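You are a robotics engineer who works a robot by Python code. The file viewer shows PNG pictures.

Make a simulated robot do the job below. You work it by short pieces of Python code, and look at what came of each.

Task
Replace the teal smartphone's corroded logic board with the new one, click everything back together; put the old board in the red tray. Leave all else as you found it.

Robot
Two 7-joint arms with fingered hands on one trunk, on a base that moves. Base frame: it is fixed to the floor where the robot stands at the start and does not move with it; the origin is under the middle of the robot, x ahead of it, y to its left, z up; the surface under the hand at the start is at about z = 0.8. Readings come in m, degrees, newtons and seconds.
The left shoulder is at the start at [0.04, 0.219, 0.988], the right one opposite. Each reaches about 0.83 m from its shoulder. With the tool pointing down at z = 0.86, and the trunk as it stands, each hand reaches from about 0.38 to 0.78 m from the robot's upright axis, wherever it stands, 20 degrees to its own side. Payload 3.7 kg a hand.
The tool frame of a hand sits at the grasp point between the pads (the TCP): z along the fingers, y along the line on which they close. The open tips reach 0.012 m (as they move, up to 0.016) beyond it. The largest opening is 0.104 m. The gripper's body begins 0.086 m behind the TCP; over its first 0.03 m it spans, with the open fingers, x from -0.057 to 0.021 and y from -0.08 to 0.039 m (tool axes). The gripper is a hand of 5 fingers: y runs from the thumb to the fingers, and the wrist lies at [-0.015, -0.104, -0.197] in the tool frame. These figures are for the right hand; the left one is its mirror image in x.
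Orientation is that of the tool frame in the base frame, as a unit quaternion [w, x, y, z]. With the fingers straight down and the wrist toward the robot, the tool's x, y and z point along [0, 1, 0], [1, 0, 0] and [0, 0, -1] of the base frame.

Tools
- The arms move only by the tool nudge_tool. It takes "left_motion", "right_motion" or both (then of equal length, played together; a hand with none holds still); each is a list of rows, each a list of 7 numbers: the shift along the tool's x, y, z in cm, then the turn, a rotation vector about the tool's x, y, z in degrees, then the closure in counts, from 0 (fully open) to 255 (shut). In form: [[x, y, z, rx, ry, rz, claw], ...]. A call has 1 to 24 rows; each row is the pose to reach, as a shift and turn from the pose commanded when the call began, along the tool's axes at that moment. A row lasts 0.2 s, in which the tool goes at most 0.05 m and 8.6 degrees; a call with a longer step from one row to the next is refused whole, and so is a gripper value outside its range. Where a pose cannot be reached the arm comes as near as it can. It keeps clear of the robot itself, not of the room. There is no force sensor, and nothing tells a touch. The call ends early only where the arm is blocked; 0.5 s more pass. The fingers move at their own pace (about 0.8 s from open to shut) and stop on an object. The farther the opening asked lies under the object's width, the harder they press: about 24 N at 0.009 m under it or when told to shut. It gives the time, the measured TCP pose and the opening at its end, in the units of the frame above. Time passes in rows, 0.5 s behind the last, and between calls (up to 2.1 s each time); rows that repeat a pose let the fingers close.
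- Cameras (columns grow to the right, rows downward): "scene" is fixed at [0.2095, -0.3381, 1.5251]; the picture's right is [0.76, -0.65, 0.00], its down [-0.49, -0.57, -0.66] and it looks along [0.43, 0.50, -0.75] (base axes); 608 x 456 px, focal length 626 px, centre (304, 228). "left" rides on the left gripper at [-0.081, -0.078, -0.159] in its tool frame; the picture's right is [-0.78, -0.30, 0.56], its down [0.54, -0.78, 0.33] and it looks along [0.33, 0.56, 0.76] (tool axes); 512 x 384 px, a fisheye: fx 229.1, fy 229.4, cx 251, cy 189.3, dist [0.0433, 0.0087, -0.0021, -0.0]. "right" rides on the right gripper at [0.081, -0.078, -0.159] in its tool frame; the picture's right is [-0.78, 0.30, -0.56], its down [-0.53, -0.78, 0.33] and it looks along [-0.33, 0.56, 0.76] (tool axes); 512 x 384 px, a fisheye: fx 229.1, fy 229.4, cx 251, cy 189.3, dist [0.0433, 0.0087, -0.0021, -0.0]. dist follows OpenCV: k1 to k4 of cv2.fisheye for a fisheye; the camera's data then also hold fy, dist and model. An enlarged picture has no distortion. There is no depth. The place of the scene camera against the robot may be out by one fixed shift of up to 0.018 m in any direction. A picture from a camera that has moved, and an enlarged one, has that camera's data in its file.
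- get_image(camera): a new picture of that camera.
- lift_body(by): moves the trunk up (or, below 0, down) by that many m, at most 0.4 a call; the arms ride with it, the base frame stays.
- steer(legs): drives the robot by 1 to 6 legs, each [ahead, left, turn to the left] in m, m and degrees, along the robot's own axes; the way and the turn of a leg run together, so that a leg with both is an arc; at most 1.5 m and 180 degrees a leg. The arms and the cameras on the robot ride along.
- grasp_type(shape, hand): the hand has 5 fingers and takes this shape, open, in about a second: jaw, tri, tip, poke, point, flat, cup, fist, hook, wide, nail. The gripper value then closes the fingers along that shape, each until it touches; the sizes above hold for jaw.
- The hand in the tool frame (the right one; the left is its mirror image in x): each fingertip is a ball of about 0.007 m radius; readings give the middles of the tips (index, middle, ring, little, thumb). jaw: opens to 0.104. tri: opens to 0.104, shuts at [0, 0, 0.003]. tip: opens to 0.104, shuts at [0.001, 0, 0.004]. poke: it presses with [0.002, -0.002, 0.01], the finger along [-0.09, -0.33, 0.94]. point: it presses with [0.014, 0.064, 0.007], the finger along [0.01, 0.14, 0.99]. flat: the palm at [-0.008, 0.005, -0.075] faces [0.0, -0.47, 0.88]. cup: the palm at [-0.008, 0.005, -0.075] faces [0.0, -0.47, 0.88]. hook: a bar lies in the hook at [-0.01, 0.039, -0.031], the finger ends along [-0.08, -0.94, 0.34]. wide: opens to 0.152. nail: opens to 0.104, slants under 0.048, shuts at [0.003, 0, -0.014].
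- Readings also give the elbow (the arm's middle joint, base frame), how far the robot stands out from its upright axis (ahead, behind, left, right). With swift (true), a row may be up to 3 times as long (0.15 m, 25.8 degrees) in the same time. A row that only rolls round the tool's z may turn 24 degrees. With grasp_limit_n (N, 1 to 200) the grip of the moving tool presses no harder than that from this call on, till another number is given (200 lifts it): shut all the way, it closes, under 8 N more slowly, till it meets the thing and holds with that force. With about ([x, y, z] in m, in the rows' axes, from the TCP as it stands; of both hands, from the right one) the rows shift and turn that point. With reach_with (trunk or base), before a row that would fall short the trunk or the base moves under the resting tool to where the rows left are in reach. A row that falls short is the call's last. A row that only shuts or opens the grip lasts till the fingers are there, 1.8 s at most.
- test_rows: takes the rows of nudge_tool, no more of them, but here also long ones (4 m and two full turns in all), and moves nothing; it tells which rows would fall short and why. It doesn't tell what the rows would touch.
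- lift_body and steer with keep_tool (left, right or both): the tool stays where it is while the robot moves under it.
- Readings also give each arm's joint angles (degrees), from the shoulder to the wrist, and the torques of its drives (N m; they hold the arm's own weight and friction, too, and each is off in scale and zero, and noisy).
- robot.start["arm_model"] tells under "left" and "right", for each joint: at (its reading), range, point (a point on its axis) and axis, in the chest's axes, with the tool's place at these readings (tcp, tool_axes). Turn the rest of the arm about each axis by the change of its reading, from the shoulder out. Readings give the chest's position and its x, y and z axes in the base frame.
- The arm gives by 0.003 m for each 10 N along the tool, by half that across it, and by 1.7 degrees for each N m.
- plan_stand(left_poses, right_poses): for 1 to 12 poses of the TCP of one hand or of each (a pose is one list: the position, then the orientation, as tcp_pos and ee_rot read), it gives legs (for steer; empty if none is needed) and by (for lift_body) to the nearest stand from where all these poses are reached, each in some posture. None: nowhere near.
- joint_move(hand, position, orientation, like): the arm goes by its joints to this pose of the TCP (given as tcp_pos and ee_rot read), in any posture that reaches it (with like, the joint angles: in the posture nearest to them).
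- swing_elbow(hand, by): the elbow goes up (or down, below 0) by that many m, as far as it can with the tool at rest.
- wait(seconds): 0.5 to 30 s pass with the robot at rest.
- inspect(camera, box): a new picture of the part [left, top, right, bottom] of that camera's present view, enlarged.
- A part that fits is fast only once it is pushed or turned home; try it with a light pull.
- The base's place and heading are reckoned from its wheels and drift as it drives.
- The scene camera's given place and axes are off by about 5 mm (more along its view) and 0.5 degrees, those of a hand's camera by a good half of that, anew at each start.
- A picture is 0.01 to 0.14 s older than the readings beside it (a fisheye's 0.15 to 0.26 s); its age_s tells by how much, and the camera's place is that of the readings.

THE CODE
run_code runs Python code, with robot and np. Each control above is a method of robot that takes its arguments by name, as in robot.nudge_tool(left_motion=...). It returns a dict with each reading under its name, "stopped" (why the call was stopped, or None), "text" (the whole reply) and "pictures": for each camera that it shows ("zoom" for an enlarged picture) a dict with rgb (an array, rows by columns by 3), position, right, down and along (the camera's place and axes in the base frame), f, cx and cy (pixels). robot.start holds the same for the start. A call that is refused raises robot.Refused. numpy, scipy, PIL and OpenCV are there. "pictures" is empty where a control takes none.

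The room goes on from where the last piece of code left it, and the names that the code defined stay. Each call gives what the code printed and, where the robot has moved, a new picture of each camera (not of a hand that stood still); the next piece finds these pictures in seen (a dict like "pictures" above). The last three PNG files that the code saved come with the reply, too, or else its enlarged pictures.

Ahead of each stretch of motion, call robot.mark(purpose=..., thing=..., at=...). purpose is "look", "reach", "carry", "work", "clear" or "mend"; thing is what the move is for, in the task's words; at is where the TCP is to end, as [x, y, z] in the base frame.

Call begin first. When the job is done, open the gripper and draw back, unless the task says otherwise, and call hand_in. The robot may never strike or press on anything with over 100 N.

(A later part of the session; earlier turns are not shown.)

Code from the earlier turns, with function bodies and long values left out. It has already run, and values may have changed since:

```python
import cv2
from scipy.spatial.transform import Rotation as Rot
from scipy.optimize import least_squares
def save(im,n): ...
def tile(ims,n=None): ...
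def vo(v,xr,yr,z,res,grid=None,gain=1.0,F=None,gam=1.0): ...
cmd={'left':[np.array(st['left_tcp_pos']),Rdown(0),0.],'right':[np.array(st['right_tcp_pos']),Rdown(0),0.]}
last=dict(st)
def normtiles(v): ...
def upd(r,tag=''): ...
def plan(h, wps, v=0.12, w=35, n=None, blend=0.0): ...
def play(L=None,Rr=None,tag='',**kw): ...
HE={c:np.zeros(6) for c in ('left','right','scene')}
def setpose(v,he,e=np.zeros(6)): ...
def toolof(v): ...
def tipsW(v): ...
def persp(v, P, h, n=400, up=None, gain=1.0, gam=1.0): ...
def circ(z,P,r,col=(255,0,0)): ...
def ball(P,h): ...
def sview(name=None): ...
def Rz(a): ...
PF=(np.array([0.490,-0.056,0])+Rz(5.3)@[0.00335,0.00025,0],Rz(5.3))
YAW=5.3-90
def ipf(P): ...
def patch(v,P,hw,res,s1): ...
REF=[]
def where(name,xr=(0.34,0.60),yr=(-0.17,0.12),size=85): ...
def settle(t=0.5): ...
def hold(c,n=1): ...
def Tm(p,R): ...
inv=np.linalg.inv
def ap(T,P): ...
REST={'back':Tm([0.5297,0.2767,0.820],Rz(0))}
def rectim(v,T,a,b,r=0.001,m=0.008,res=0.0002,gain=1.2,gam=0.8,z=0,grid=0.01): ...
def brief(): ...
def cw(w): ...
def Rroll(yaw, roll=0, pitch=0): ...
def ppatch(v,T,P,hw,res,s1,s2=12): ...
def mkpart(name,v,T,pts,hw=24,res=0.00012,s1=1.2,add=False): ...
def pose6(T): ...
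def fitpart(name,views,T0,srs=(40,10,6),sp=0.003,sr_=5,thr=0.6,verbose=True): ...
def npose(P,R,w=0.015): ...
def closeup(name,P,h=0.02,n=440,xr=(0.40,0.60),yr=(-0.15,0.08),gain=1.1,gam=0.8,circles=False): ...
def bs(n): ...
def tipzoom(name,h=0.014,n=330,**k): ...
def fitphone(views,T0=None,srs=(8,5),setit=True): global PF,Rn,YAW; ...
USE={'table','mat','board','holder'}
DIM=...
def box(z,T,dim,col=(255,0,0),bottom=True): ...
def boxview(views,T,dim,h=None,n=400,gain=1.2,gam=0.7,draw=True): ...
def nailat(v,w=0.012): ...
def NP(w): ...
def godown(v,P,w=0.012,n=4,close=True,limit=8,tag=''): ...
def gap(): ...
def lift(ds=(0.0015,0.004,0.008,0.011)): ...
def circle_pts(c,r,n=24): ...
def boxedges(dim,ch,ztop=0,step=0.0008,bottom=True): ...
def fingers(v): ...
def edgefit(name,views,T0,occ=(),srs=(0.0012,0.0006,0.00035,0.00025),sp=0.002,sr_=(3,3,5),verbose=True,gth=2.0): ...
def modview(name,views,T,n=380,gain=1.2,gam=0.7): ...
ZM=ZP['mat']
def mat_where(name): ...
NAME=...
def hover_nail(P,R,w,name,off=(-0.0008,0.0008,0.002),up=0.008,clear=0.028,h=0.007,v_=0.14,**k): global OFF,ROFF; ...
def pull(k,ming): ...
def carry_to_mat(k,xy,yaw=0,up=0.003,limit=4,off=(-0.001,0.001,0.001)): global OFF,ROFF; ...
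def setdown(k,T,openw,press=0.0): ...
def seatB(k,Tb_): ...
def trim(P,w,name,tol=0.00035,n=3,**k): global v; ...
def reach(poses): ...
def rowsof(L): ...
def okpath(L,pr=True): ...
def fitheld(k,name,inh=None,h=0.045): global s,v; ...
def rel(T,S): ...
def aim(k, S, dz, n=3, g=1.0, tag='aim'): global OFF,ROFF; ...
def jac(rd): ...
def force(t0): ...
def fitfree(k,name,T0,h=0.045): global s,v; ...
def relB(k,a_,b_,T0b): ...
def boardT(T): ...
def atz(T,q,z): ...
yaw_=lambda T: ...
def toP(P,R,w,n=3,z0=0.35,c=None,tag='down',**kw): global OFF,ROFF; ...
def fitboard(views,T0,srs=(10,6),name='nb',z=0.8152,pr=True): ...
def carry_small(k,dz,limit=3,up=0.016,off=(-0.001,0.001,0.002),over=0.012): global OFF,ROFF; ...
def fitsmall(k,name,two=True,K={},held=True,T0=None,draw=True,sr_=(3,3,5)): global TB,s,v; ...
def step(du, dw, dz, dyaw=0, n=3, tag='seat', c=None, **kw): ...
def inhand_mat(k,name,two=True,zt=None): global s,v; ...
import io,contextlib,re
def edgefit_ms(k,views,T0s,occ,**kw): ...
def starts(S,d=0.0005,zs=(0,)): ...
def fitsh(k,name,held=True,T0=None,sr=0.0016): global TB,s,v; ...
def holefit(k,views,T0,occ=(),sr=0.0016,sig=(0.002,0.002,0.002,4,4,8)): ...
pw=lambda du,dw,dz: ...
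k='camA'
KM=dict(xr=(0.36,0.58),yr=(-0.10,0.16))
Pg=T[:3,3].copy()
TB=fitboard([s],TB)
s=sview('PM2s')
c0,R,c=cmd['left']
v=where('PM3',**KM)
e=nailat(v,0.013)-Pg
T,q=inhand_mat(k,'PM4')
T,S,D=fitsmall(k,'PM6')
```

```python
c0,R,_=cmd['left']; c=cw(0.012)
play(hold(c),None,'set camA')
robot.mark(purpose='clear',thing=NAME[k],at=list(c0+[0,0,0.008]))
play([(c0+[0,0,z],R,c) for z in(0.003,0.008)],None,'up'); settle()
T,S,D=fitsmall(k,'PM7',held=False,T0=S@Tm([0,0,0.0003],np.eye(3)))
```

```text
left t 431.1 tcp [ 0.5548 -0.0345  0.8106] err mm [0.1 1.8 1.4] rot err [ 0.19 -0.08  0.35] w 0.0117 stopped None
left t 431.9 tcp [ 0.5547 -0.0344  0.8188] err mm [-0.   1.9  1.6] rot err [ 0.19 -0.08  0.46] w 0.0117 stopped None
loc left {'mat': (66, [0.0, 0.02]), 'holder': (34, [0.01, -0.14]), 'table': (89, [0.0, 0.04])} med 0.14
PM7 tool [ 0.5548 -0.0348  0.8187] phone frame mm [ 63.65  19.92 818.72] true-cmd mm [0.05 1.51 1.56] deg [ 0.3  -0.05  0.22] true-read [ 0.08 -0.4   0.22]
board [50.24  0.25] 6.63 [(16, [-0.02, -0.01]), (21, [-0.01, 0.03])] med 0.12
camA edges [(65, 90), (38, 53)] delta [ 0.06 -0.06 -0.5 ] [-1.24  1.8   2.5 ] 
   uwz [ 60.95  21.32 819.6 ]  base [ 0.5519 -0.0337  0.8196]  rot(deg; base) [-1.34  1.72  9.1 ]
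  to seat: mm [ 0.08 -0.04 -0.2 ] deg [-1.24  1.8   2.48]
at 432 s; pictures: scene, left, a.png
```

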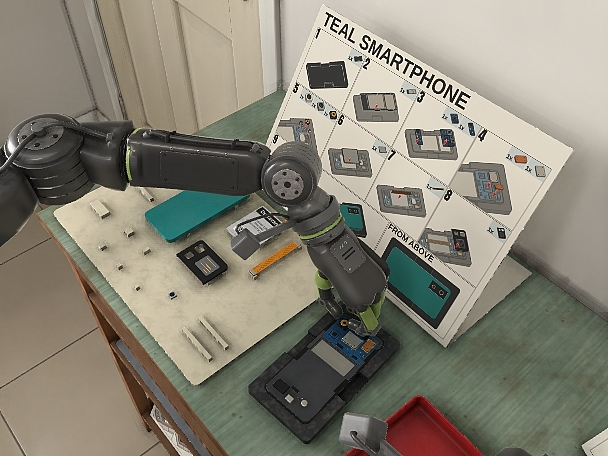

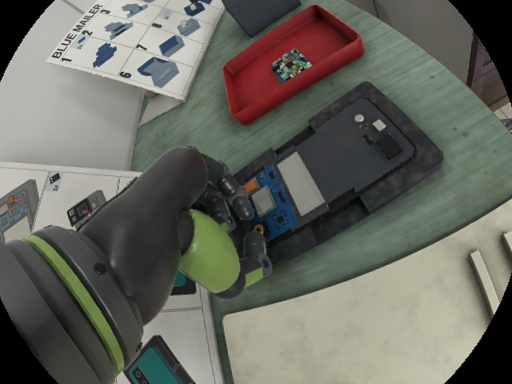

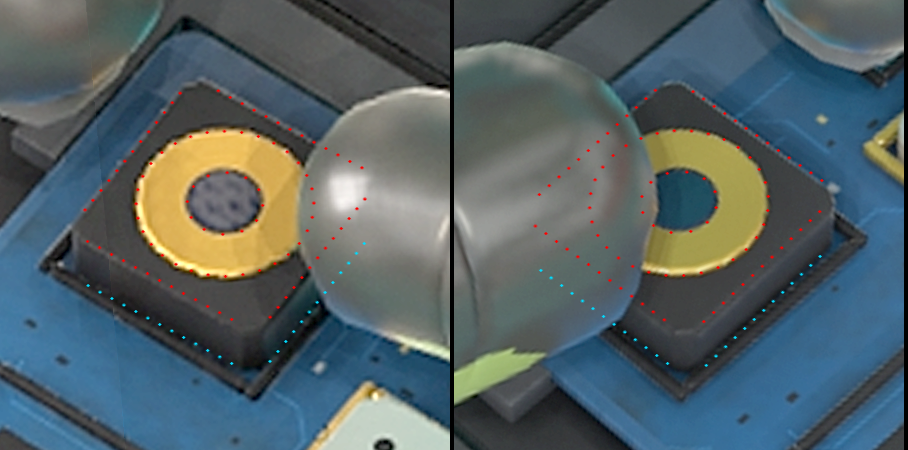

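```python
k='camB'; Rg=Rroll(yaw_(REST[k])-90,-1.0,0); Pg=ap(REST[k],np.array([-0.0007,0,0])); Pg[2]=ZM+0.0016
robot.mark(purpose='reach',thing=NAME[k],at=list(npose(Pg,Rg,0.01)))
KM=dict(xr=(0.34,0.56),yr=(-0.03,0.26))
v=hover_nail(Pg,Rg,0.0102,'PS1',off=(-0.001,0.0012,0.0025),up=0.012,clear=0.024,h=0.006,**KM)
v.cover(ball(Pg,0.02),50); normtiles(v); s=sview('PS1s'); s.cover(ball(Pg,0.02),60); s.cover(ball(TB[:3,3],0.045),60); normtiles(s)
T=atz(edgefit(k,[v],REST[k],fingers(v),sp=0.001,sr_=(0.5,0.5,3)),v,ZM+DIM[k][2]+0.0001); print(pose6(T)); REST[k]=T
TB=fitboard([s],TB); save(rectim(s,boardT(TB),0.0433,0.0633,res=0.0001,m=0.006,gain=1.3,z=0.001),'b.png')
save(modview(k,[s,v],T,450,gain=1.2),'a.png')
```

```text
left t 436.0 tcp [0.4081 0.1634 0.8052] err mm [-2.3  2.3  1.4] rot err [0.19 0.14 0.2 ] w 0.0105 stopped None
  z 0.8051 cmd 0.8038 idx [-0.0032  0.0117 -0.0129] th [-0.0033 -0.0131 -0.0148] tq [11.48 -0.65  8.44  0.4   0.63  0.65 -0.11]
loc left {'mat': (7, [0.02, 0.04]), 'holder': (3, [-0.01, 0.01]), 'table': (1, [0.02, 0.0])} med 0.318
PS1 tool [0.4095 0.1604 0.8039] phone frame mm [-60.17 229.41 803.95] true-cmd mm [-0.89 -0.69  0.12] deg [0.55 0.23 0.15] true-read [ 1.43 -2.96 -1.15]
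nail err mm [ 0.13 -1.97  3.64]
camB edges [(34, 41)] delta [-0.1  -0.06 -0.23] [ 0.04  0.06 -0.65] 
   uwz [-63.18 231.89 809.56]  base [0.4063 0.1626 0.8096]  rot(deg; base) [-0.12  0.01 -4.09]
uwz [-63.24 231.98 809.72]  base [0.4062 0.1627 0.8097]  rot(deg; base) [ 0.    0.   -4.09]
board [50.23  0.24] 6.67 [(22, [-0.01, 0.01])] med 0.11
at 437 s; pictures: scene, left, b.png, a.png
```

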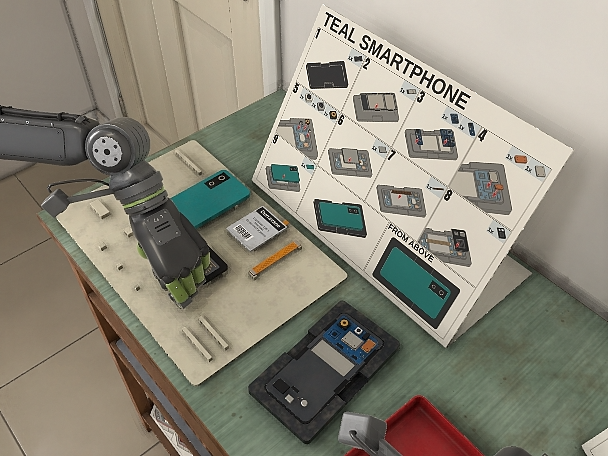

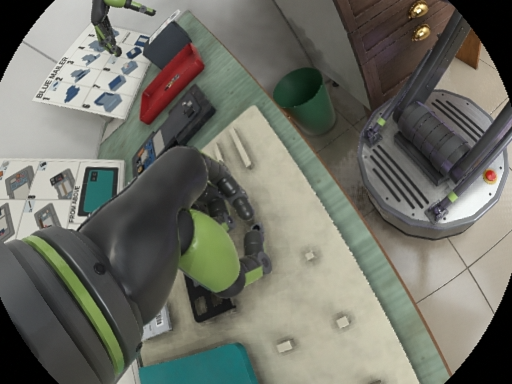

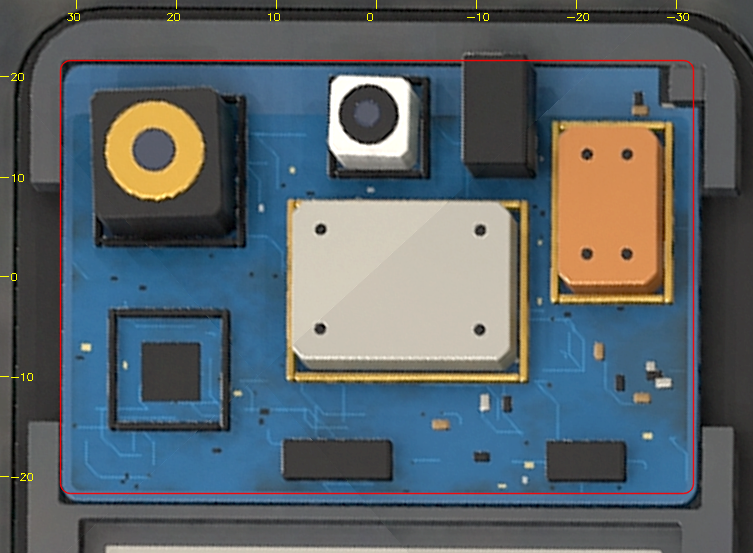

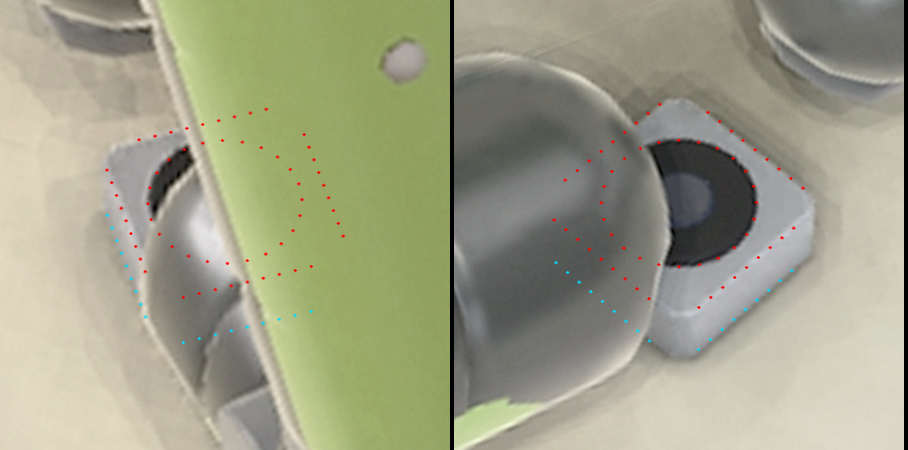

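```python
Pm=np.array([e['P'] for e in REF if e['reg']=='mat']); print(len(Pm),Pm.min(0),Pm.max(0),{kk:REF[[e['reg'] for e in REF].index('mat')][kk] for kk in('hw','res','s1')})
KM=dict(xr=(0.33,0.60),yr=(-0.16,0.32))
v=where('PS1',**KM); print('nail err',(nailat(v,0.01)-Pg)*1000)
s.cover(ball(Pg,0.04),60); normtiles(s)
z=persp(s,Pg+[0,0,0.005],0.025,500,gain=1.3,gam=0.7); tw=tipsW(v); [circ(z,tw[i],r) for i,r in((0,0.0072),(4,0.008))]
save(tile([z['rgb'],vo(v,(0.33,0.50),(0.02,0.30),ZM,0.0004,0.02)]),'a.png')
```

```text
145 [0.367  0.0415 0.8059] [0.5954 0.39   0.8059] {'hw': 32, 'res': 0.00025, 's1': 2.0}
loc left {'mat': (4, [-0.22, 0.09]), 'holder': (2, [-0.34, -0.14]), 'table': (5, [0.44, -0.82])} med 0.572
PS1 tool [0.4093 0.1606 0.8042] phone frame mm [-60.42 229.64 804.24] true-cmd mm [-1.16 -0.49  0.42] deg [ 0.58  0.24 -0.08] true-read [ 1.15 -2.76 -0.86]
nail err [-0.1495 -1.7547  3.9356]
at 437 s; pictures: a.png
```

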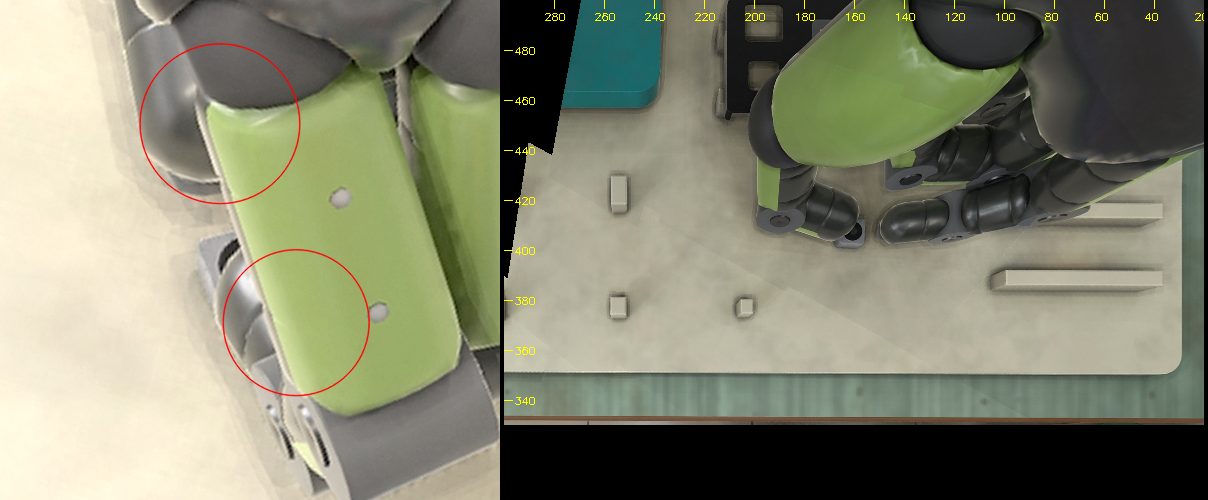

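```python
setpose(v,HE['left']); p,R=toolof(v); print('prior tool',p,'read',last['left_tcp_pos'],np.degrees(Rot.from_matrix(R@cmd['left'][1].T).as_rotvec()))
res=[]
for e in REF:
    if e['reg']!='mat' or (e['P']-v.p)@v.R[:,2]<0.02: continue
    B,m=patch(v,e['P'],e['hw']+30,e['res'],e['s1']); cc=cv2.matchTemplate(B,e['T'],cv2.TM_CCOEFF_NORMED); j,i=np.unravel_index(np.argmax(cc),cc.shape)
    if cc[j,i]>0.6: res.append((*np.round(e['P'][:2]*1000),round(float(cc[j,i]),2),(j-30)*0.25,(i-30)*0.25))
for r in res: print(r)
save(v.base['rgb'],'a.png')
```

```text
prior tool [0.4083 0.1616 0.8039] read [0.4081, 0.1634, 0.8051] [0.3109 0.2312 0.2703]
(np.float64(547.0), np.float64(42.0), 0.69, np.float64(-7.5), np.float64(3.25))
(np.float64(391.0), np.float64(174.0), 0.6, np.float64(1.75), np.float64(-1.0))
(np.float64(391.0), np.float64(162.0), 0.74, np.float64(1.25), np.float64(-1.0))
(np.float64(391.0), np.float64(126.0), 0.61, np.float64(7.0), np.float64(-6.5))
(np.float64(367.0), np.float64(174.0), 0.7, np.float64(1.0), np.float64(-1.0))
at 437 s; pictures: a.png
```

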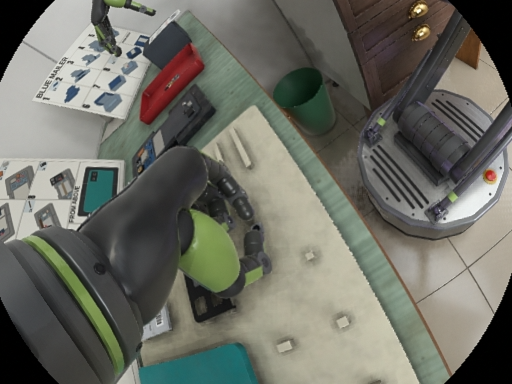

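```python
s.area((0.36,0.44),(0.03,0.32),0.813,50); normtiles(s)
LM=[(0.377,0.2035),(0.377,0.254),(0.423,0.254),(0.389,0.098),(0.389,0.040),(0.415,0.040),(0.377,0.304)]
out=[]
for q in(s,v):
    for x,y in LM: out.append(vo(q,(x-0.010,x+0.010),(y-0.009,y+0.009),0.813,0.0001,0.005,1.0,None,1.3))
save(tile(out,7),'a.png')
```

```text
at 437 s; pictures: a.png
```

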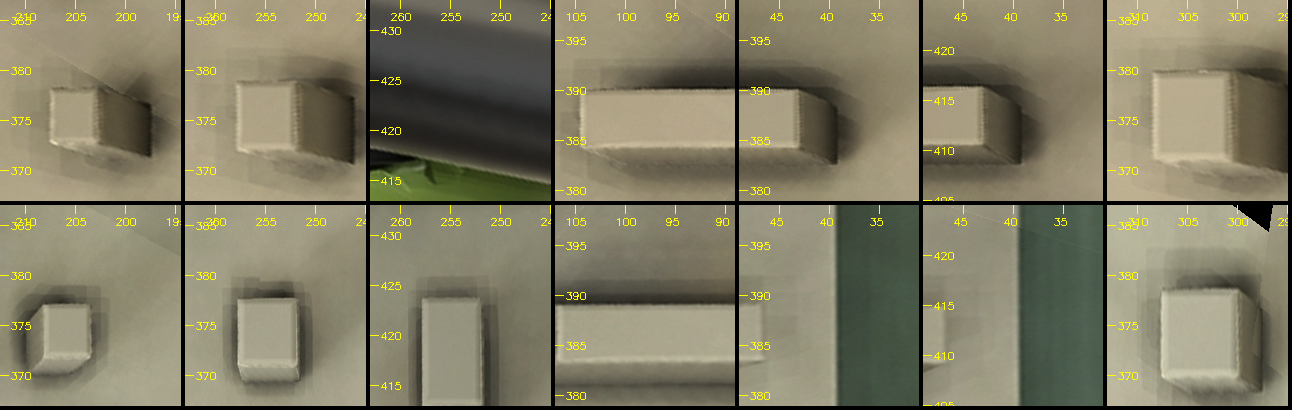

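```python
W=np.array([[375.5,205.05],[375.5,254.85],[375.6,304.65],[387.2,104.5],[387.2,43.0]])/1000; Lf=np.array([[374.35,205.8],[374.35,254.75],[374.25,303.75],[386.25,106.9],[386.3,46.7]])/1000
p0,R0=v.p.copy(),v.R.copy(); ds=(np.c_[Lf,np.full(5,0.813)]-p0)@R0
def rs(x):
    p=p0+x[:3]; d=ds@(Rot.from_rotvec(x[3:]).as_matrix()@R0).T; return p[:2]+d[:,:2]*((0.813-p[2])/d[:,2])[:,None]-W
x=least_squares(lambda x:np.concatenate([rs(x).ravel()/0.0001,x/np.array([.003]*3+[.002]*3)]),np.zeros(6),x_scale=1e-3).x; print(x[:3]*1000,np.degrees(x[3:]),rs(x)*1000)
v.p=p0+x[:3]; v.R=Rot.from_rotvec(x[3:]).as_matrix()@R0; p,R=toolof(v); v.off=p-cmd['left'][0]; v.roff=np.degrees(Rot.from_matrix(R@cmd['left'][1].T).as_rotvec()); print(v.off*1000,v.roff)
v.cover(ball(Pg,0.02),50); normtiles(v)
T=atz(edgefit(k,[v],REST[k],fingers(v),sp=0.001,sr_=(0.5,0.5,3)),v,ZM+DIM[k][2]+0.0001); print(pose6(T)); REST[k]=T
for P in([.3755,.205,.813],[.3755,.2548,.813],[.3756,.3046,.813],[.3872,.1045,.813],[.3872,.043,.813],[.4135,.043,.813],[.4245,.2548,.813],[.4125,.2548,.813],[.353,.030,ZM],[.457,.243,.8206]):
    Tp_,m=patch(v,np.array(P),32,0.00025,1.2)
    if m.min()>=1: REF.append(dict(P=np.array(P),T=Tp_,hw=32,res=0.00025,s1=1.2,reg='posts'))
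v1=v; print(len([e for e in REF if e['reg']=='posts']))
Pg=ap(REST[k],np.array([-0.0007,0,0])); Pg[2]=ZM+0.0016; print('nail err',(nailat(v,0.01)-Pg)*1000)
USE0=set(USE); USE.clear(); USE.add('posts')
toP(Pg,Rg,0.01); settle(); brief()
v=where('PS2',**KM); print('nail err',(nailat(v,0.01)-Pg)*1000); v.cover(ball(Pg,0.02),50); normtiles(v)
save(modview(k,[v],T,450,gain=1.3),'a.png')
```

```text
[0.5172 0.2276 2.4703] [-0.0568  0.0032 -0.1563] [[-0.0782  0.0356]
 [ 0.0443  0.0048]
 [-0.0347 -0.0072]
 [ 0.0816 -0.1007]
 [-0.0136  0.0671]]
[-1.8089  0.3301  2.6376] [0.2545 0.2341 0.1139]
camB edges [(37, 41)] delta [ 0.07 -0.2   0.3 ] [-0.02  0.01  0.46] 
   uwz [-63.21 231.77 810.02]  base [0.4063 0.1625 0.81  ]  rot(deg; base) [-0.02  0.01 -3.64]
uwz [-63.09 231.59 809.72]  base [0.4064 0.1623 0.8097]  rot(deg; base) [ 0.    0.   -3.64]
10
nail err [-0.8141 -0.5691  6.1504]
left t 437.6 tcp [0.4087 0.162  0.7979] err mm [-2.6  0.3  0.2] rot err [ 0.1  -0.14  0.01] w 0.0105 stopped None
  z 0.798 cmd 0.7977 idx [-0.0032  0.0117 -0.0129] th [-0.0033 -0.0131 -0.0148] tq [11.84  0.05  8.06  0.54  0.66  0.53 -0.01]
loc left {'posts': (10, [-0.01, 0.0])} med 0.066
PS2 tool [0.4099 0.1616 0.8   ] phone frame mm [-59.66 230.51 799.99] true-cmd mm [-1.34 -0.08  2.31] deg [-0.01  0.   -0.16] true-read [ 1.21 -0.72  1.99]
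nail err [ 0.4437 -0.3603 -0.3451]
at 438 s; pictures: scene, left, a.png
```

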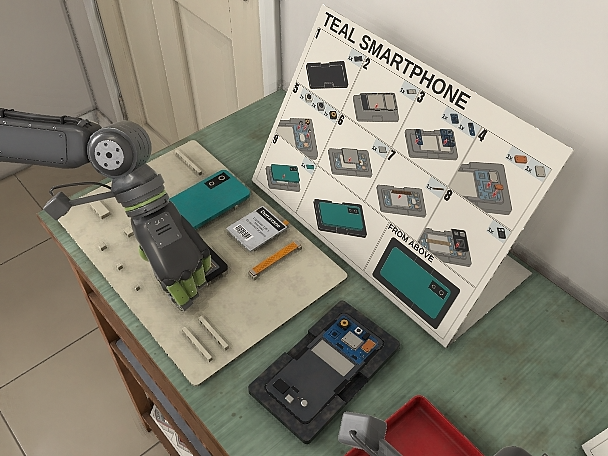

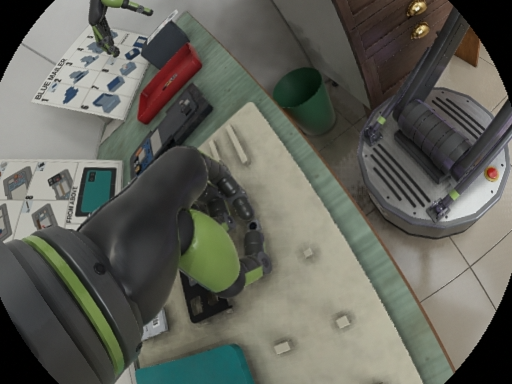

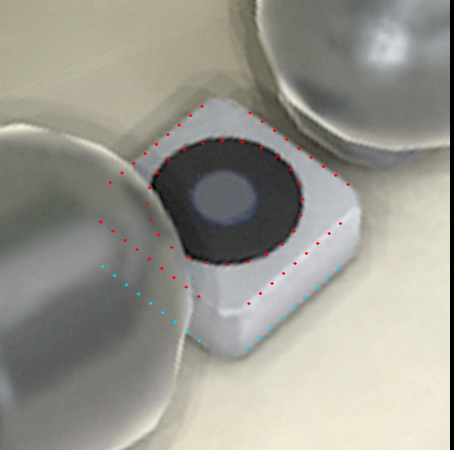

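```python
play(hold(255),None,'pinch camB',grasp_limit_n=3); settle(); brief(); print('gap',gap())
REST[k]=REST[k]@Tm([0,0.0008,0],np.eye(3)); T,q=inhand_mat(k,'PS3',two=False); save(modview(k,[v],T,350,gain=1.5),'b.png')
USE.clear(); USE.update(USE0)
if 0.0185<gap()<0.023 and q[2]<-1.6 and abs(q[0])<2.0:
    carry_small(k,0.003,off=(-0.0008,0.0017,0.002),up=0.018,over=0.014); T,S,D=fitsmall(k,'PS4')
```

```text
left t 439.0 tcp [0.4086 0.1623 0.7982] err mm [-2.7  0.6  0.5] rot err [ 0.1  -0.14  0.01] w 0.005 stopped None
  z 0.7984 cmd 0.7977 idx [-0.0034  0.0081 -0.0126] th [-0.0014 -0.0123 -0.0153] tq [11.31 -0.55  7.29  0.62  0.54  0.42 -0.11]
gap 0.0204
loc left {'posts': (10, [-0.01, 0.0])} med 0.059
PS3 tool [0.4098 0.1616 0.8004] phone frame mm [-59.75 230.51 800.41] true-cmd mm [-1.42 -0.09  2.73] deg [ 0.   -0.01 -0.14] true-read [ 1.23 -0.72  2.01]
camB edges [(31, 31)] delta [0.15 0.5  0.09] [-0.24 -0.04  0.43] 
   uwz [-62.73 232.85 809.81]  base [0.4066 0.1636 0.8098]  rot(deg; base) [-0.24 -0.03 -3.2 ]
nail in part [-0.5399 -1.588  -2.1279]
16 every row is in reach left fingertips at the last pose, as now bent (base frame): [[0.533, -0.046, 0.825], [0.543, -0.032, 0.865],
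left t 443.7 tcp [ 0.5359 -0.0389  0.8108] err mm [-0.4  0.2  0. ] rot err [-0.23 -0.04 -0.2 ] w 0.0041 stopped None
gap 0.0204
loc left {'mat': (65, [-0.01, 0.04]), 'holder': (28, [0.04, -0.16]), 'table': (76, [-0.01, 0.0])} med 0.149
PS4 tool [ 0.5366 -0.0381  0.8122] phone frame mm [ 45.26  18.59 812.19] true-cmd mm [0.29 1.   1.39] deg [-0.15 -0.08 -0.15] true-read [0.73 0.83 1.19]
board [50.3   0.16] 6.41 [(6, [0.0, 0.0]), (12, [-0.01, 0.01])] med 0.15
camB edges [(23, 40), (25, 32)] delta [-0.28  0.31 -0.02] [-0.7  -3.55 -0.28] 
   uwz [ 41.68  20.69 821.46]  base [ 0.5328 -0.0364  0.8215]  rot(deg; base) [-0.8  -3.65  6.35]
  nail in part [-0.38 -1.87 -2.11]
  to seat: mm [ 0.54 -0.42  2.36] deg [-1.   -3.6  -0.06]
at 444 s; pictures: scene, left, b.png, a.png
```

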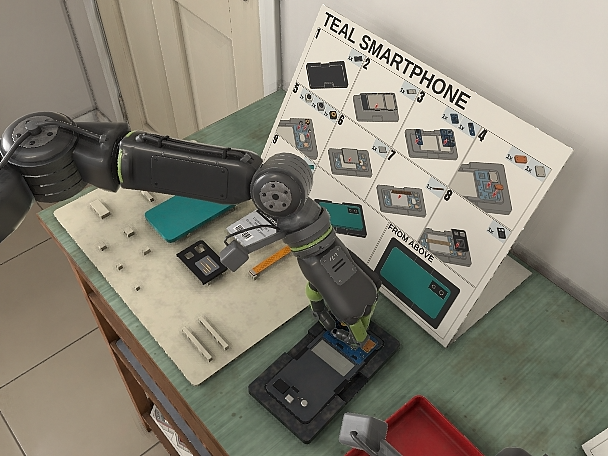

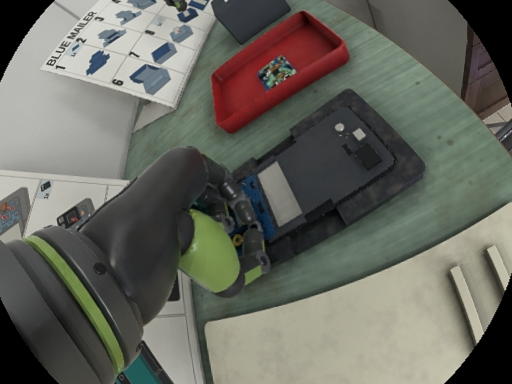

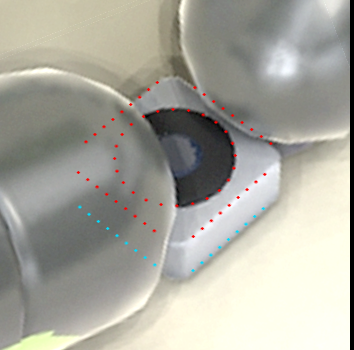

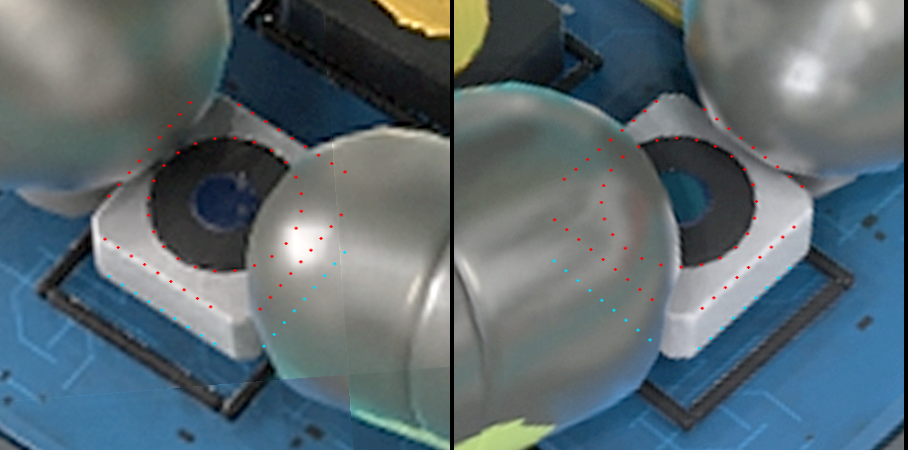

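```python
step(-0.55,0.4,-1.5,n=3); settle(); print('gap',gap())
T,S,D=fitsmall(k,'PS5'); print('nail level',(nailat(v,0.01)[2]-0.8154)*1000,'bottom',ap(D,np.array([0,0,-0.0037]))*1000)
```

```text
left t 445.1 tcp [ 0.5339 -0.0374  0.8094] err mm [-1.9  1.3  0.1] rot err [-0.23 -0.04 -0.2 ] w 0.0041 stopped None
gap 0.0204
loc left {'mat': (66, [-0.01, 0.02]), 'holder': (26, [0.04, -0.17]), 'table': (75, [0.0, 0.01])} med 0.15
PS5 tool [ 0.5349 -0.0371  0.8108] phone frame mm [ 43.65  19.77 810.82] true-cmd mm [-0.84  1.67  1.53] deg [-0.15 -0.1  -0.15] true-read [1.11 0.34 1.42]
board [50.06  0.23] 6.36 [(6, [0.02, 0.05]), (11, [0.0, -0.01])] med 0.14
camB edges [(25, 40), (25, 32)] delta [0.04 0.   0.08] [-0.53  0.27 -0.82] 
   uwz [ 40.1   21.88 820.18]  base [ 0.5312 -0.0353  0.8202]  rot(deg; base) [-1.33 -3.44  5.51]
  nail in part [-0.38 -1.86 -2.21]
  to seat: mm [-0.8   0.71  1.08] deg [-1.51 -3.36 -0.85]
nail level 2.5959696390812637 bottom [-0.5864  0.6057 -2.6132]
at 446 s; pictures: scene, a.png
```

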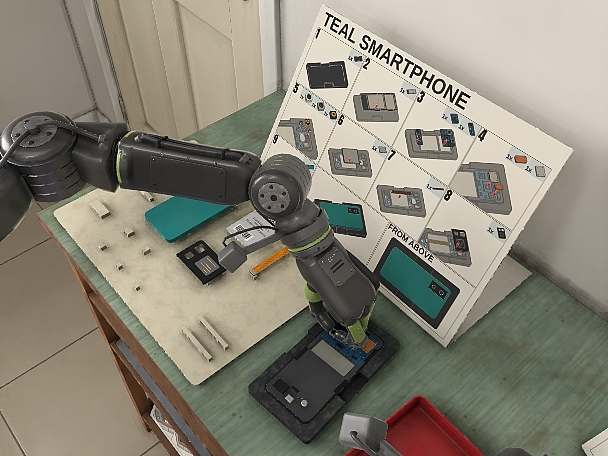

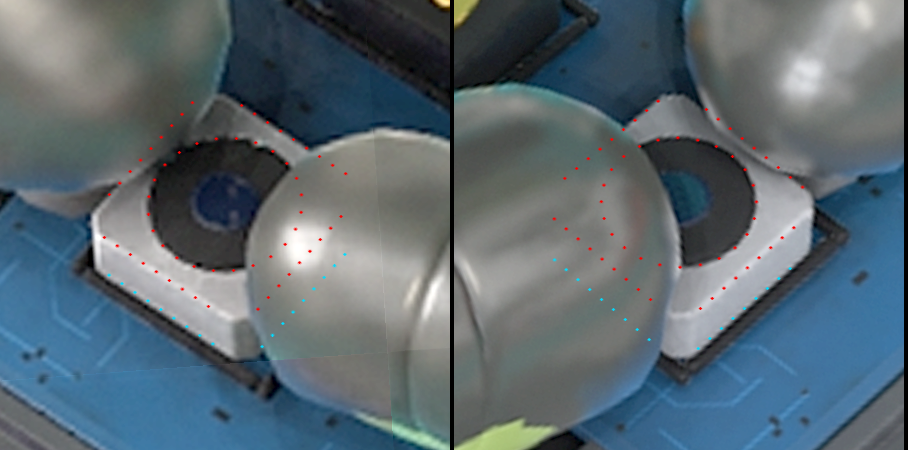

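```python
def redo(du,dw,dz,a,dyaw=0,tag='seat',**kw):
    # new end point (du,dw,dz) mm from the present command, reached along the approach vector a (mm)
    c0,R0,c=cmd['left']; R1=Rz(dyaw)@R0; sh=R0@NP(0.012)-R1@NP(0.012); e=c0+sh+PF[1]@np.array([du,dw,dz])/1000; a=PF[1]@np.array(a)/1000
    return play([(c0-a*[0.3,0.3,0.6],R0,c),(e-a,R1,c),(e-a,R1,c),(e-a*0.45,R1,c),(e,R1,c)],None,tag,**kw)
redo(0.55,-0.55,-0.15,(-1.3,1.0,-3.2)); settle(); print('gap',gap())
T,S,D=fitsmall(k,'PS6'); print('nail level',(nailat(v,0.01)[2]-0.8154)*1000,'bottom',ap(D,np.array([0,0,-0.0037]))*1000)
```

```text
left t 447.1 tcp [ 0.536  -0.0381  0.8106] err mm [-0.4  1.1  1.5] rot err [-0.23 -0.04 -0.2 ] w 0.0041 stopped None
gap 0.0204
loc left {'mat': (66, [-0.02, 0.04]), 'holder': (27, [0.03, -0.15]), 'table': (76, [-0.01, 0.02])} med 0.148
PS6 tool [ 0.5357 -0.037   0.8113] phone frame mm [ 44.44  19.74 811.31] true-cmd mm [-0.66  2.21  2.17] deg [-0.15 -0.07 -0.14] true-read [-0.3   0.99  0.61]
board [50.04  0.22] 6.35 [(6, [-0.03, 0.08]), (11, [-0.02, -0.0])] med 0.09
camB edges [(30, 41), (23, 32)] delta [-0.03  0.01 -0.06] [-0.23 -1.07 -0.29] 
   uwz [ 40.86  21.85 820.61]  base [ 0.5319 -0.0353  0.8206]  rot(deg; base) [-1.49 -4.5   5.24]
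  nail in part [-0.37 -1.86 -2.16]
  to seat: mm [-0.02  0.68  1.51] deg [-1.74 -4.41 -1.11]
nail level 3.0879393154530366 bottom [ 0.2583  0.5654 -2.1751]
at 448 s; pictures: scene, a.png
```

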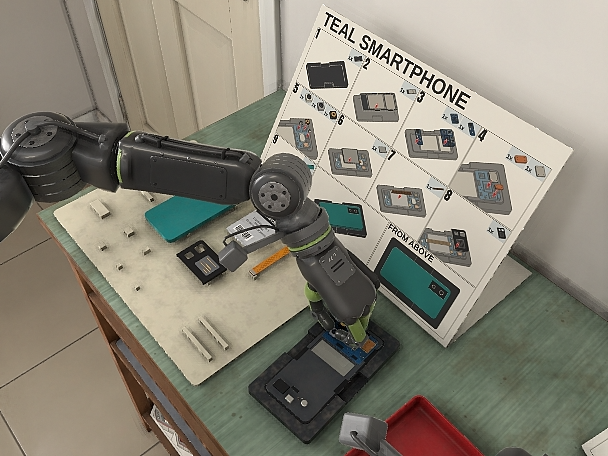

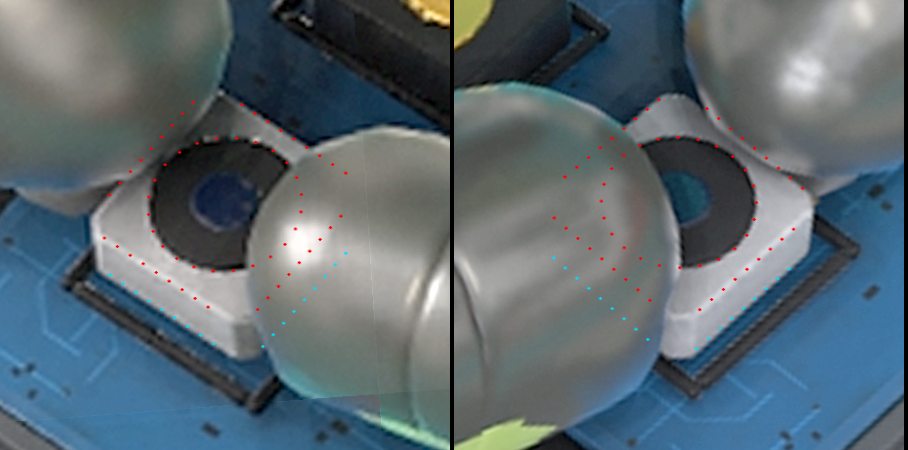

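```python
step(0.0,-0.5,-0.6,n=2); settle(); print('gap',gap())
T,S,D=fitsmall(k,'PS7'); print('nail level',(nailat(v,0.01)[2]-0.8154)*1000,'bottom',ap(D,np.array([0,0,-0.0037]))*1000)
```

```text
left t 448.4 tcp [ 0.5369 -0.0389  0.8098] err mm [0.5 0.8 1.3] rot err [-0.23 -0.04 -0.2 ] w 0.0041 stopped None
gap 0.0204
loc left {'mat': (68, [0.0, -0.01]), 'holder': (26, [0.04, -0.11]), 'table': (75, [-0.01, 0.03])} med 0.159
PS7 tool [ 0.5359 -0.0387  0.811 ] phone frame mm [ 44.43  18.   811.04] true-cmd mm [-0.55  0.98  2.5 ] deg [-0.16 -0.07 -0.18] true-read [-0.94 -0.24  1.34]
board [50.04  0.22] 6.35 [(6, [-0.03, 0.03]), (10, [0.0, -0.01])] med 0.12
camB edges [(23, 39), (26, 32)] delta [-0.04  0.02  0.05] [ 0.04 -0.13  0.45] 
   uwz [ 40.81  20.13 820.39]  base [ 0.532  -0.037   0.8204]  rot(deg; base) [-1.47 -4.61  5.66]
  nail in part [-0.36 -1.88 -2.2 ]
  to seat: mm [-0.09 -1.04  1.29] deg [-1.72 -4.52 -0.68]
nail level 2.8170857634495228 bottom [ 0.204  -1.153  -2.4012]
at 449 s; pictures: scene, a.png
```

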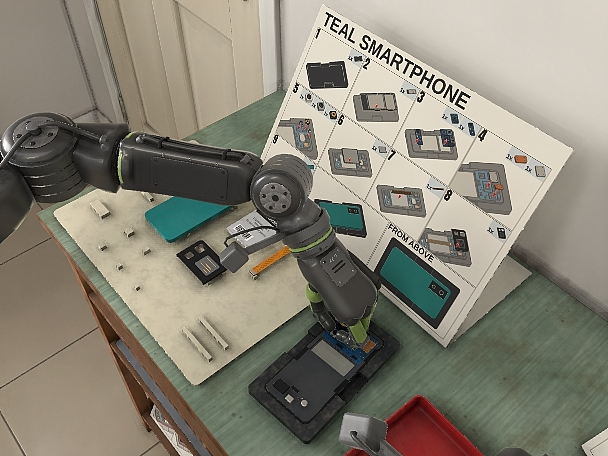

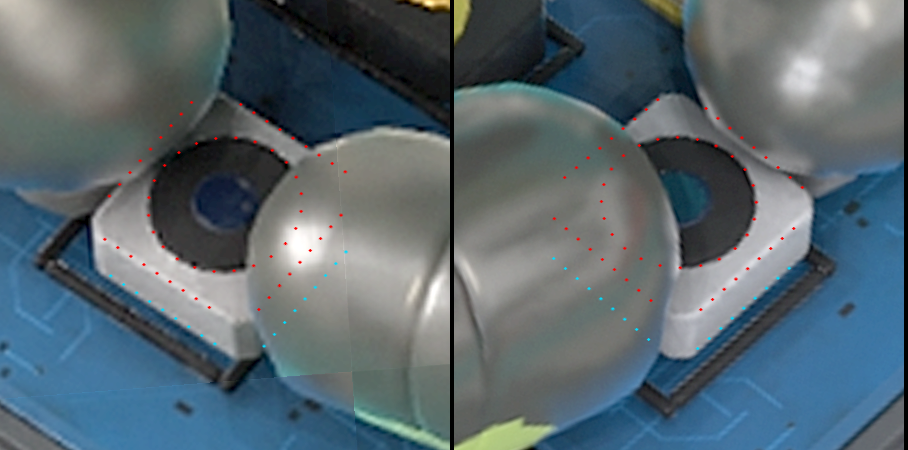

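```python
play(hold(cw(0.009)),None,'set camB'); settle(); print('gap',gap()); brief()
T,S,D=fitsmall(k,'PS8',held=False,T0=S@Tm([0.0001,-0.0009,0.0004],Rot.from_euler('x',-5,degrees=True).as_matrix())); print('tips in seat',ap(inv(S),tipsW(v)[[0,4]])*1000,'nail',ap(inv(S),nailat(v,0.01))*1000)
```

```text
left t 449.9 tcp [ 0.5368 -0.0384  0.8099] err mm [0.4 1.3 1.4] rot err [-0.23 -0.04 -0.2 ] w 0.0091 stopped None
gap 0.026099999999999998
  z 0.8099 cmd 0.8085 idx [-0.0032  0.0122 -0.0132] th [-0.0019 -0.0139 -0.0146] tq [16.92  0.16  8.13  0.28  0.41  0.64  0.  ]
loc left {'mat': (67, [0.0, 0.0]), 'holder': (27, [0.01, -0.14]), 'table': (75, [-0.01, 0.04])} med 0.159
PS8 tool [ 0.536  -0.0387  0.8112] phone frame mm [ 44.52  18.08 811.19] true-cmd mm [-0.46  1.07  2.65] deg [-0.16 -0.09 -0.17] true-read [-0.85 -0.15  1.29]
board [50.25 -0.33] 6.39 [(6, [-0.06, 0.13]), (9, [0.05, -0.01])] med 0.07
camB edges [(53, 66), (47, 48)] delta [ 0.14 -0.38  0.23] [-0.4  -1.46  0.22] 
   uwz [ 41.14  19.91 819.76]  base [ 0.5324 -0.0372  0.8198]  rot(deg; base) [-5.31 -1.75  6.63]
  to seat: mm [ 0.04 -0.7   0.66] deg [-5.4  -1.45  0.25]
tips in seat [[  0.0872 -14.376    5.6005]
 [  1.5104  11.7458   6.2967]] nail [-0.3848 -2.3414 -0.7324]
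at 451 s; pictures: scene, left, a.png
```

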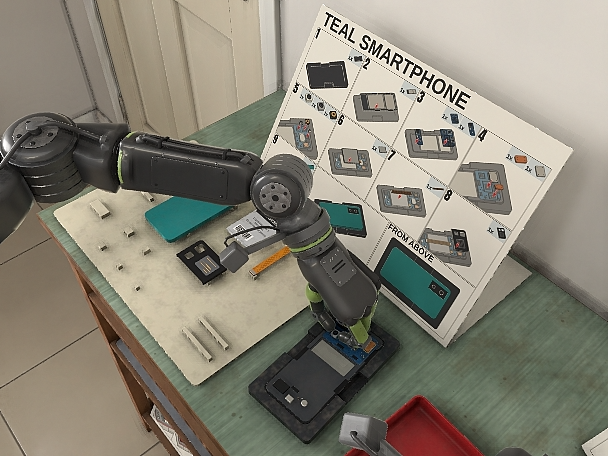

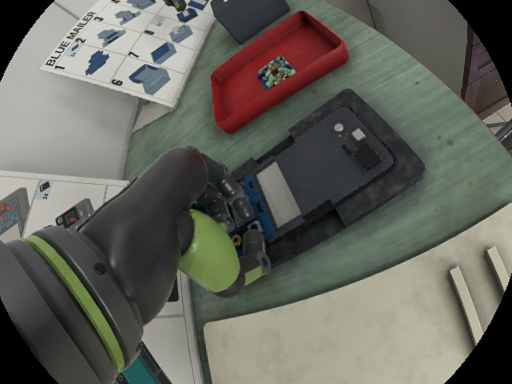

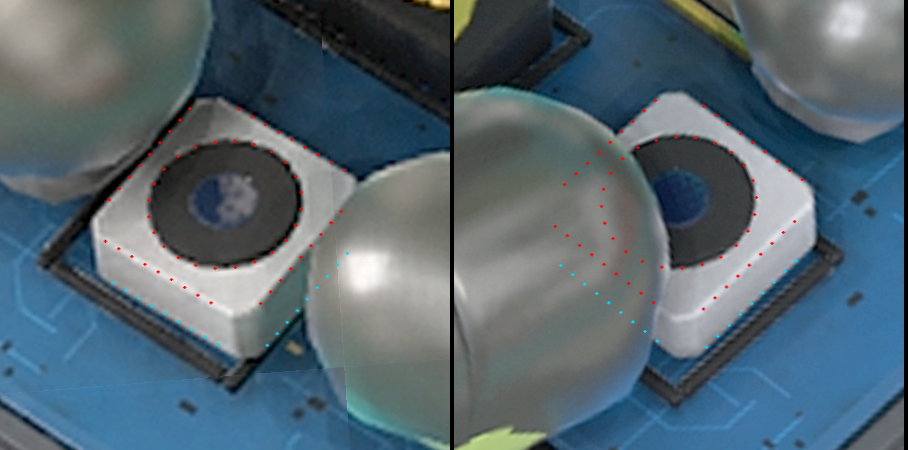

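```python
robot.mark(purpose='work',thing=NAME[k]+': push it into its socket',at=list(cmd['left'][0]+[0,0.005,0]))
c0,R,c=cmd['left']; pw=lambda du,dw,dz:c0+PF[1]@np.array([du,dw,dz])/1000
play([(pw(0,1.8,0.2),R,c),(pw(0,3.5,0.2),R,c),(pw(0,4.6,0.2),R,c)],None,'nudge camB'); settle()
T,S,D=fitsmall(k,'PS9',held=False,T0=S@Tm([0,0,0.0002],np.eye(3))); print('nail',ap(inv(S),nailat(v,0.01))*1000)
```

```text
left t 451.3 tcp [ 0.5356 -0.0347  0.8093] err mm [-0.3  0.4  0.6] rot err [-0.23 -0.04 -0.2 ] w 0.0092 stopped None
loc left {'mat': (63, [-0.02, 0.01]), 'holder': (27, [0.01, -0.15]), 'table': (75, [-0.0, 0.02])} med 0.126
PS9 tool [ 0.5355 -0.0344  0.8107] phone frame mm [ 44.53  22.38 810.66] true-cmd mm [-0.42  0.77  1.92] deg [-0.16 -0.09 -0.15] true-read [0.01 0.42 1.26]
board [50.24 -0.19] 6.51 [(9, [-0.09, -0.1]), (11, [0.04, -0.0])] med 0.11
camB edges [(42, 47), (54, 62)] delta [ 0.02  0.23 -0.05] [-0.87 -1.69  0.17] 
   uwz [ 41.11  20.85 819.25]  base [ 0.5323 -0.0363  0.8192]  rot(deg; base) [-0.78 -1.74  6.56]
  to seat: mm [0.07 0.11 0.15] deg [-0.87 -1.69  0.05]
nail [-0.2933  1.8382 -1.2652]
at 452 s; pictures: scene, left, a.png
```

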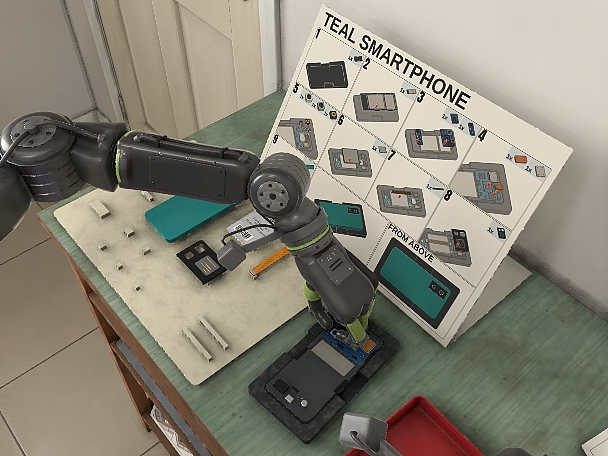

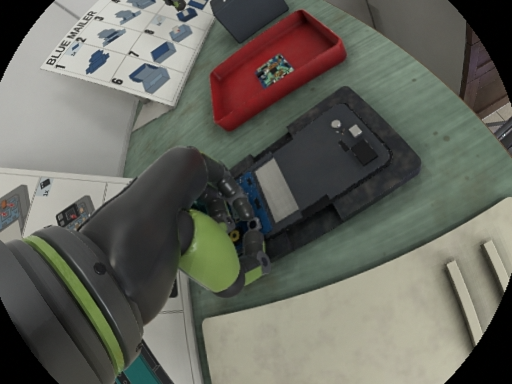

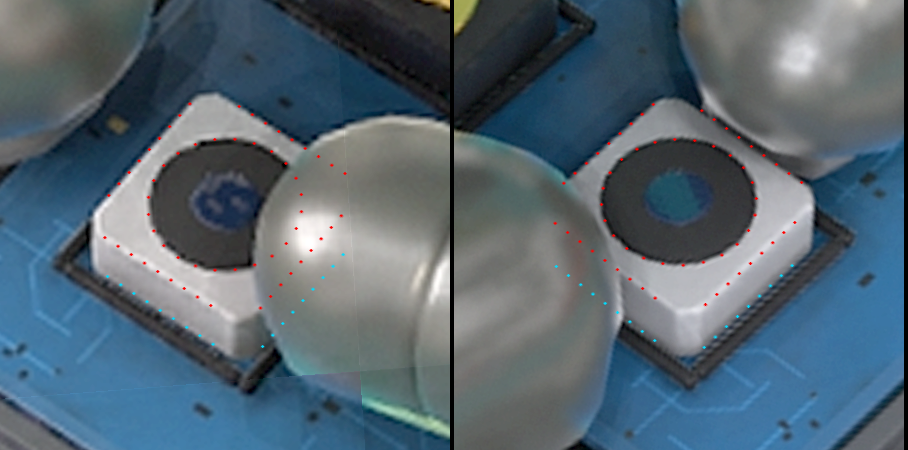

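```python
robot.mark(purpose='clear',thing=NAME[k],at=list(cmd['left'][0]+[0,0,0.03]))
c0,R,c=cmd['left']; SA=seatB('shA',boardT(TB)); Rk=Rroll(YAW,0,0)
L=[(c0+PF[1]@np.array([0,-0.0012,0.0015]),R,c)]; cm=cmd['left']; cmd['left']=list(L[0])
L+=plan('left',[(c0+[0,-0.001,0.012],None,None),(SA[:3,3]+[0.001,-0.002,0.024],Rk,None)],v=0.08,blend=0.08); cmd['left']=cm
play(L,None,'up')
robot.mark(purpose='reach',thing='large shield: to press it home',at=list(SA[:3,3]+[0,0,0.012]))
r=robot.grasp_type(shape='poke',hand='left'); upd(r,'poke'); cmd['left'][2]=0; print(r['text'][:200]); print(last['left_fingertips'],last['left_gripper_width'])
settle(); v=where('K1',(0.40,0.61),(-0.16,0.08)); s=sview('K1s'); s.cover(ball(TB[:3,3],0.045),60); normtiles(s); TB=fitboard([v,s],TB)
tw=tipsW(v); print('tips uwz',ipf(tw)*1000)
def allparts(views,occ=()):
    B_=boardT(TB); out={}
    for kk in('shA','shB','camA','camB','camC'):
        S_=seatB(kk,B_)
        with contextlib.redirect_stdout(io.StringIO()):
            T_=holefit(kk,views,S_,occ) if kk[0]=='s' else edgefit(kk,views,S_,occ,sp=0.001,sr_=(1.5,1.5,4),srs=(0.0008,0.0005,0.00035,0.00025))
        print(kk,end=''); rel(T_,S_); out[kk]=T_
    return out
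_=allparts([s,v])
z1=persp(s,TB[:3,3]+[0,0,0.005],0.04,500,gain=1.4,gam=0.7); z2=persp(v,TB[:3,3]+[0,0,0.005],0.04,500,gain=1.4,gam=0.7)
for z in(z1,z2): circ(z,tw[0],0.007)
save(tile([z1['rgb'],z2['rgb']]),'a.png')
```

```text
left t 453.8 tcp [ 0.544  -0.0586  0.8437] err mm [0.2 2.5 2.1] rot err [ 0.01 -0.11  0.01] w 0.0094 stopped None
time_s: 455.4
left_tcp_pos: [0.5439, -0.0585, 0.8433]
left_ee_rot: [0.001, 0.999, 0.054, 0.001]
left_gripper_width: 0.0
left_shape: poke
left_fingertips: [[-0.0021, 0.0062, 0.0045], [0.0087, -0.004, -
[[-0.0021, 0.0062, 0.0045], [0.0087, -0.004, -0.0449], [0.0248, -0.0061, -0.0524], [0.038, -0.0096, -0.0567], [-0.0111, 0.0001, -0.0379]] 0.0
loc left {'mat': (62, [0.0, 0.02]), 'holder': (36, [0.05, -0.17]), 'table': (86, [-0.01, 0.04])} med 0.132
K1 tool [ 0.5432 -0.0583  0.8442] phone frame mm [ 49.68  -2.25 844.19] true-cmd mm [-0.54  2.82  2.59] deg [ 0.02 -0.18 -0.02] true-read [-0.67  0.27  0.79]
board [50.21 -0.24] 6.54 [(11, [-0.04, 0.04]), (11, [0.05, -0.0])] med 0.13
tips uwz [[ 46.1878  -3.2475 841.6792]
 [ 58.432    2.143  891.9184]
 [ 74.8111   4.3363 898.8701]
 [ 87.2905   6.7311 905.7096]
 [ 42.757    0.7495 883.769 ]]
shA  to seat: mm [-0.63 -0.82  0.74] deg [-2.67  1.2  -6.22]
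shB  to seat: mm [-0.17 -0.16  0.13] deg [-0.81 -0.47  0.07]
camA  to seat: mm [ 0.01 -0.01 -0.03] deg [-1.61  0.38  1.95]
camB  to seat: mm [0.13 0.08 0.11] deg [ 0.22 -0.96  0.86]
camC  to seat: mm [ 0.23 -0.35 -0.36] deg [-0.15  0.66  1.61]
at 456 s; pictures: scene, left, a.png
```

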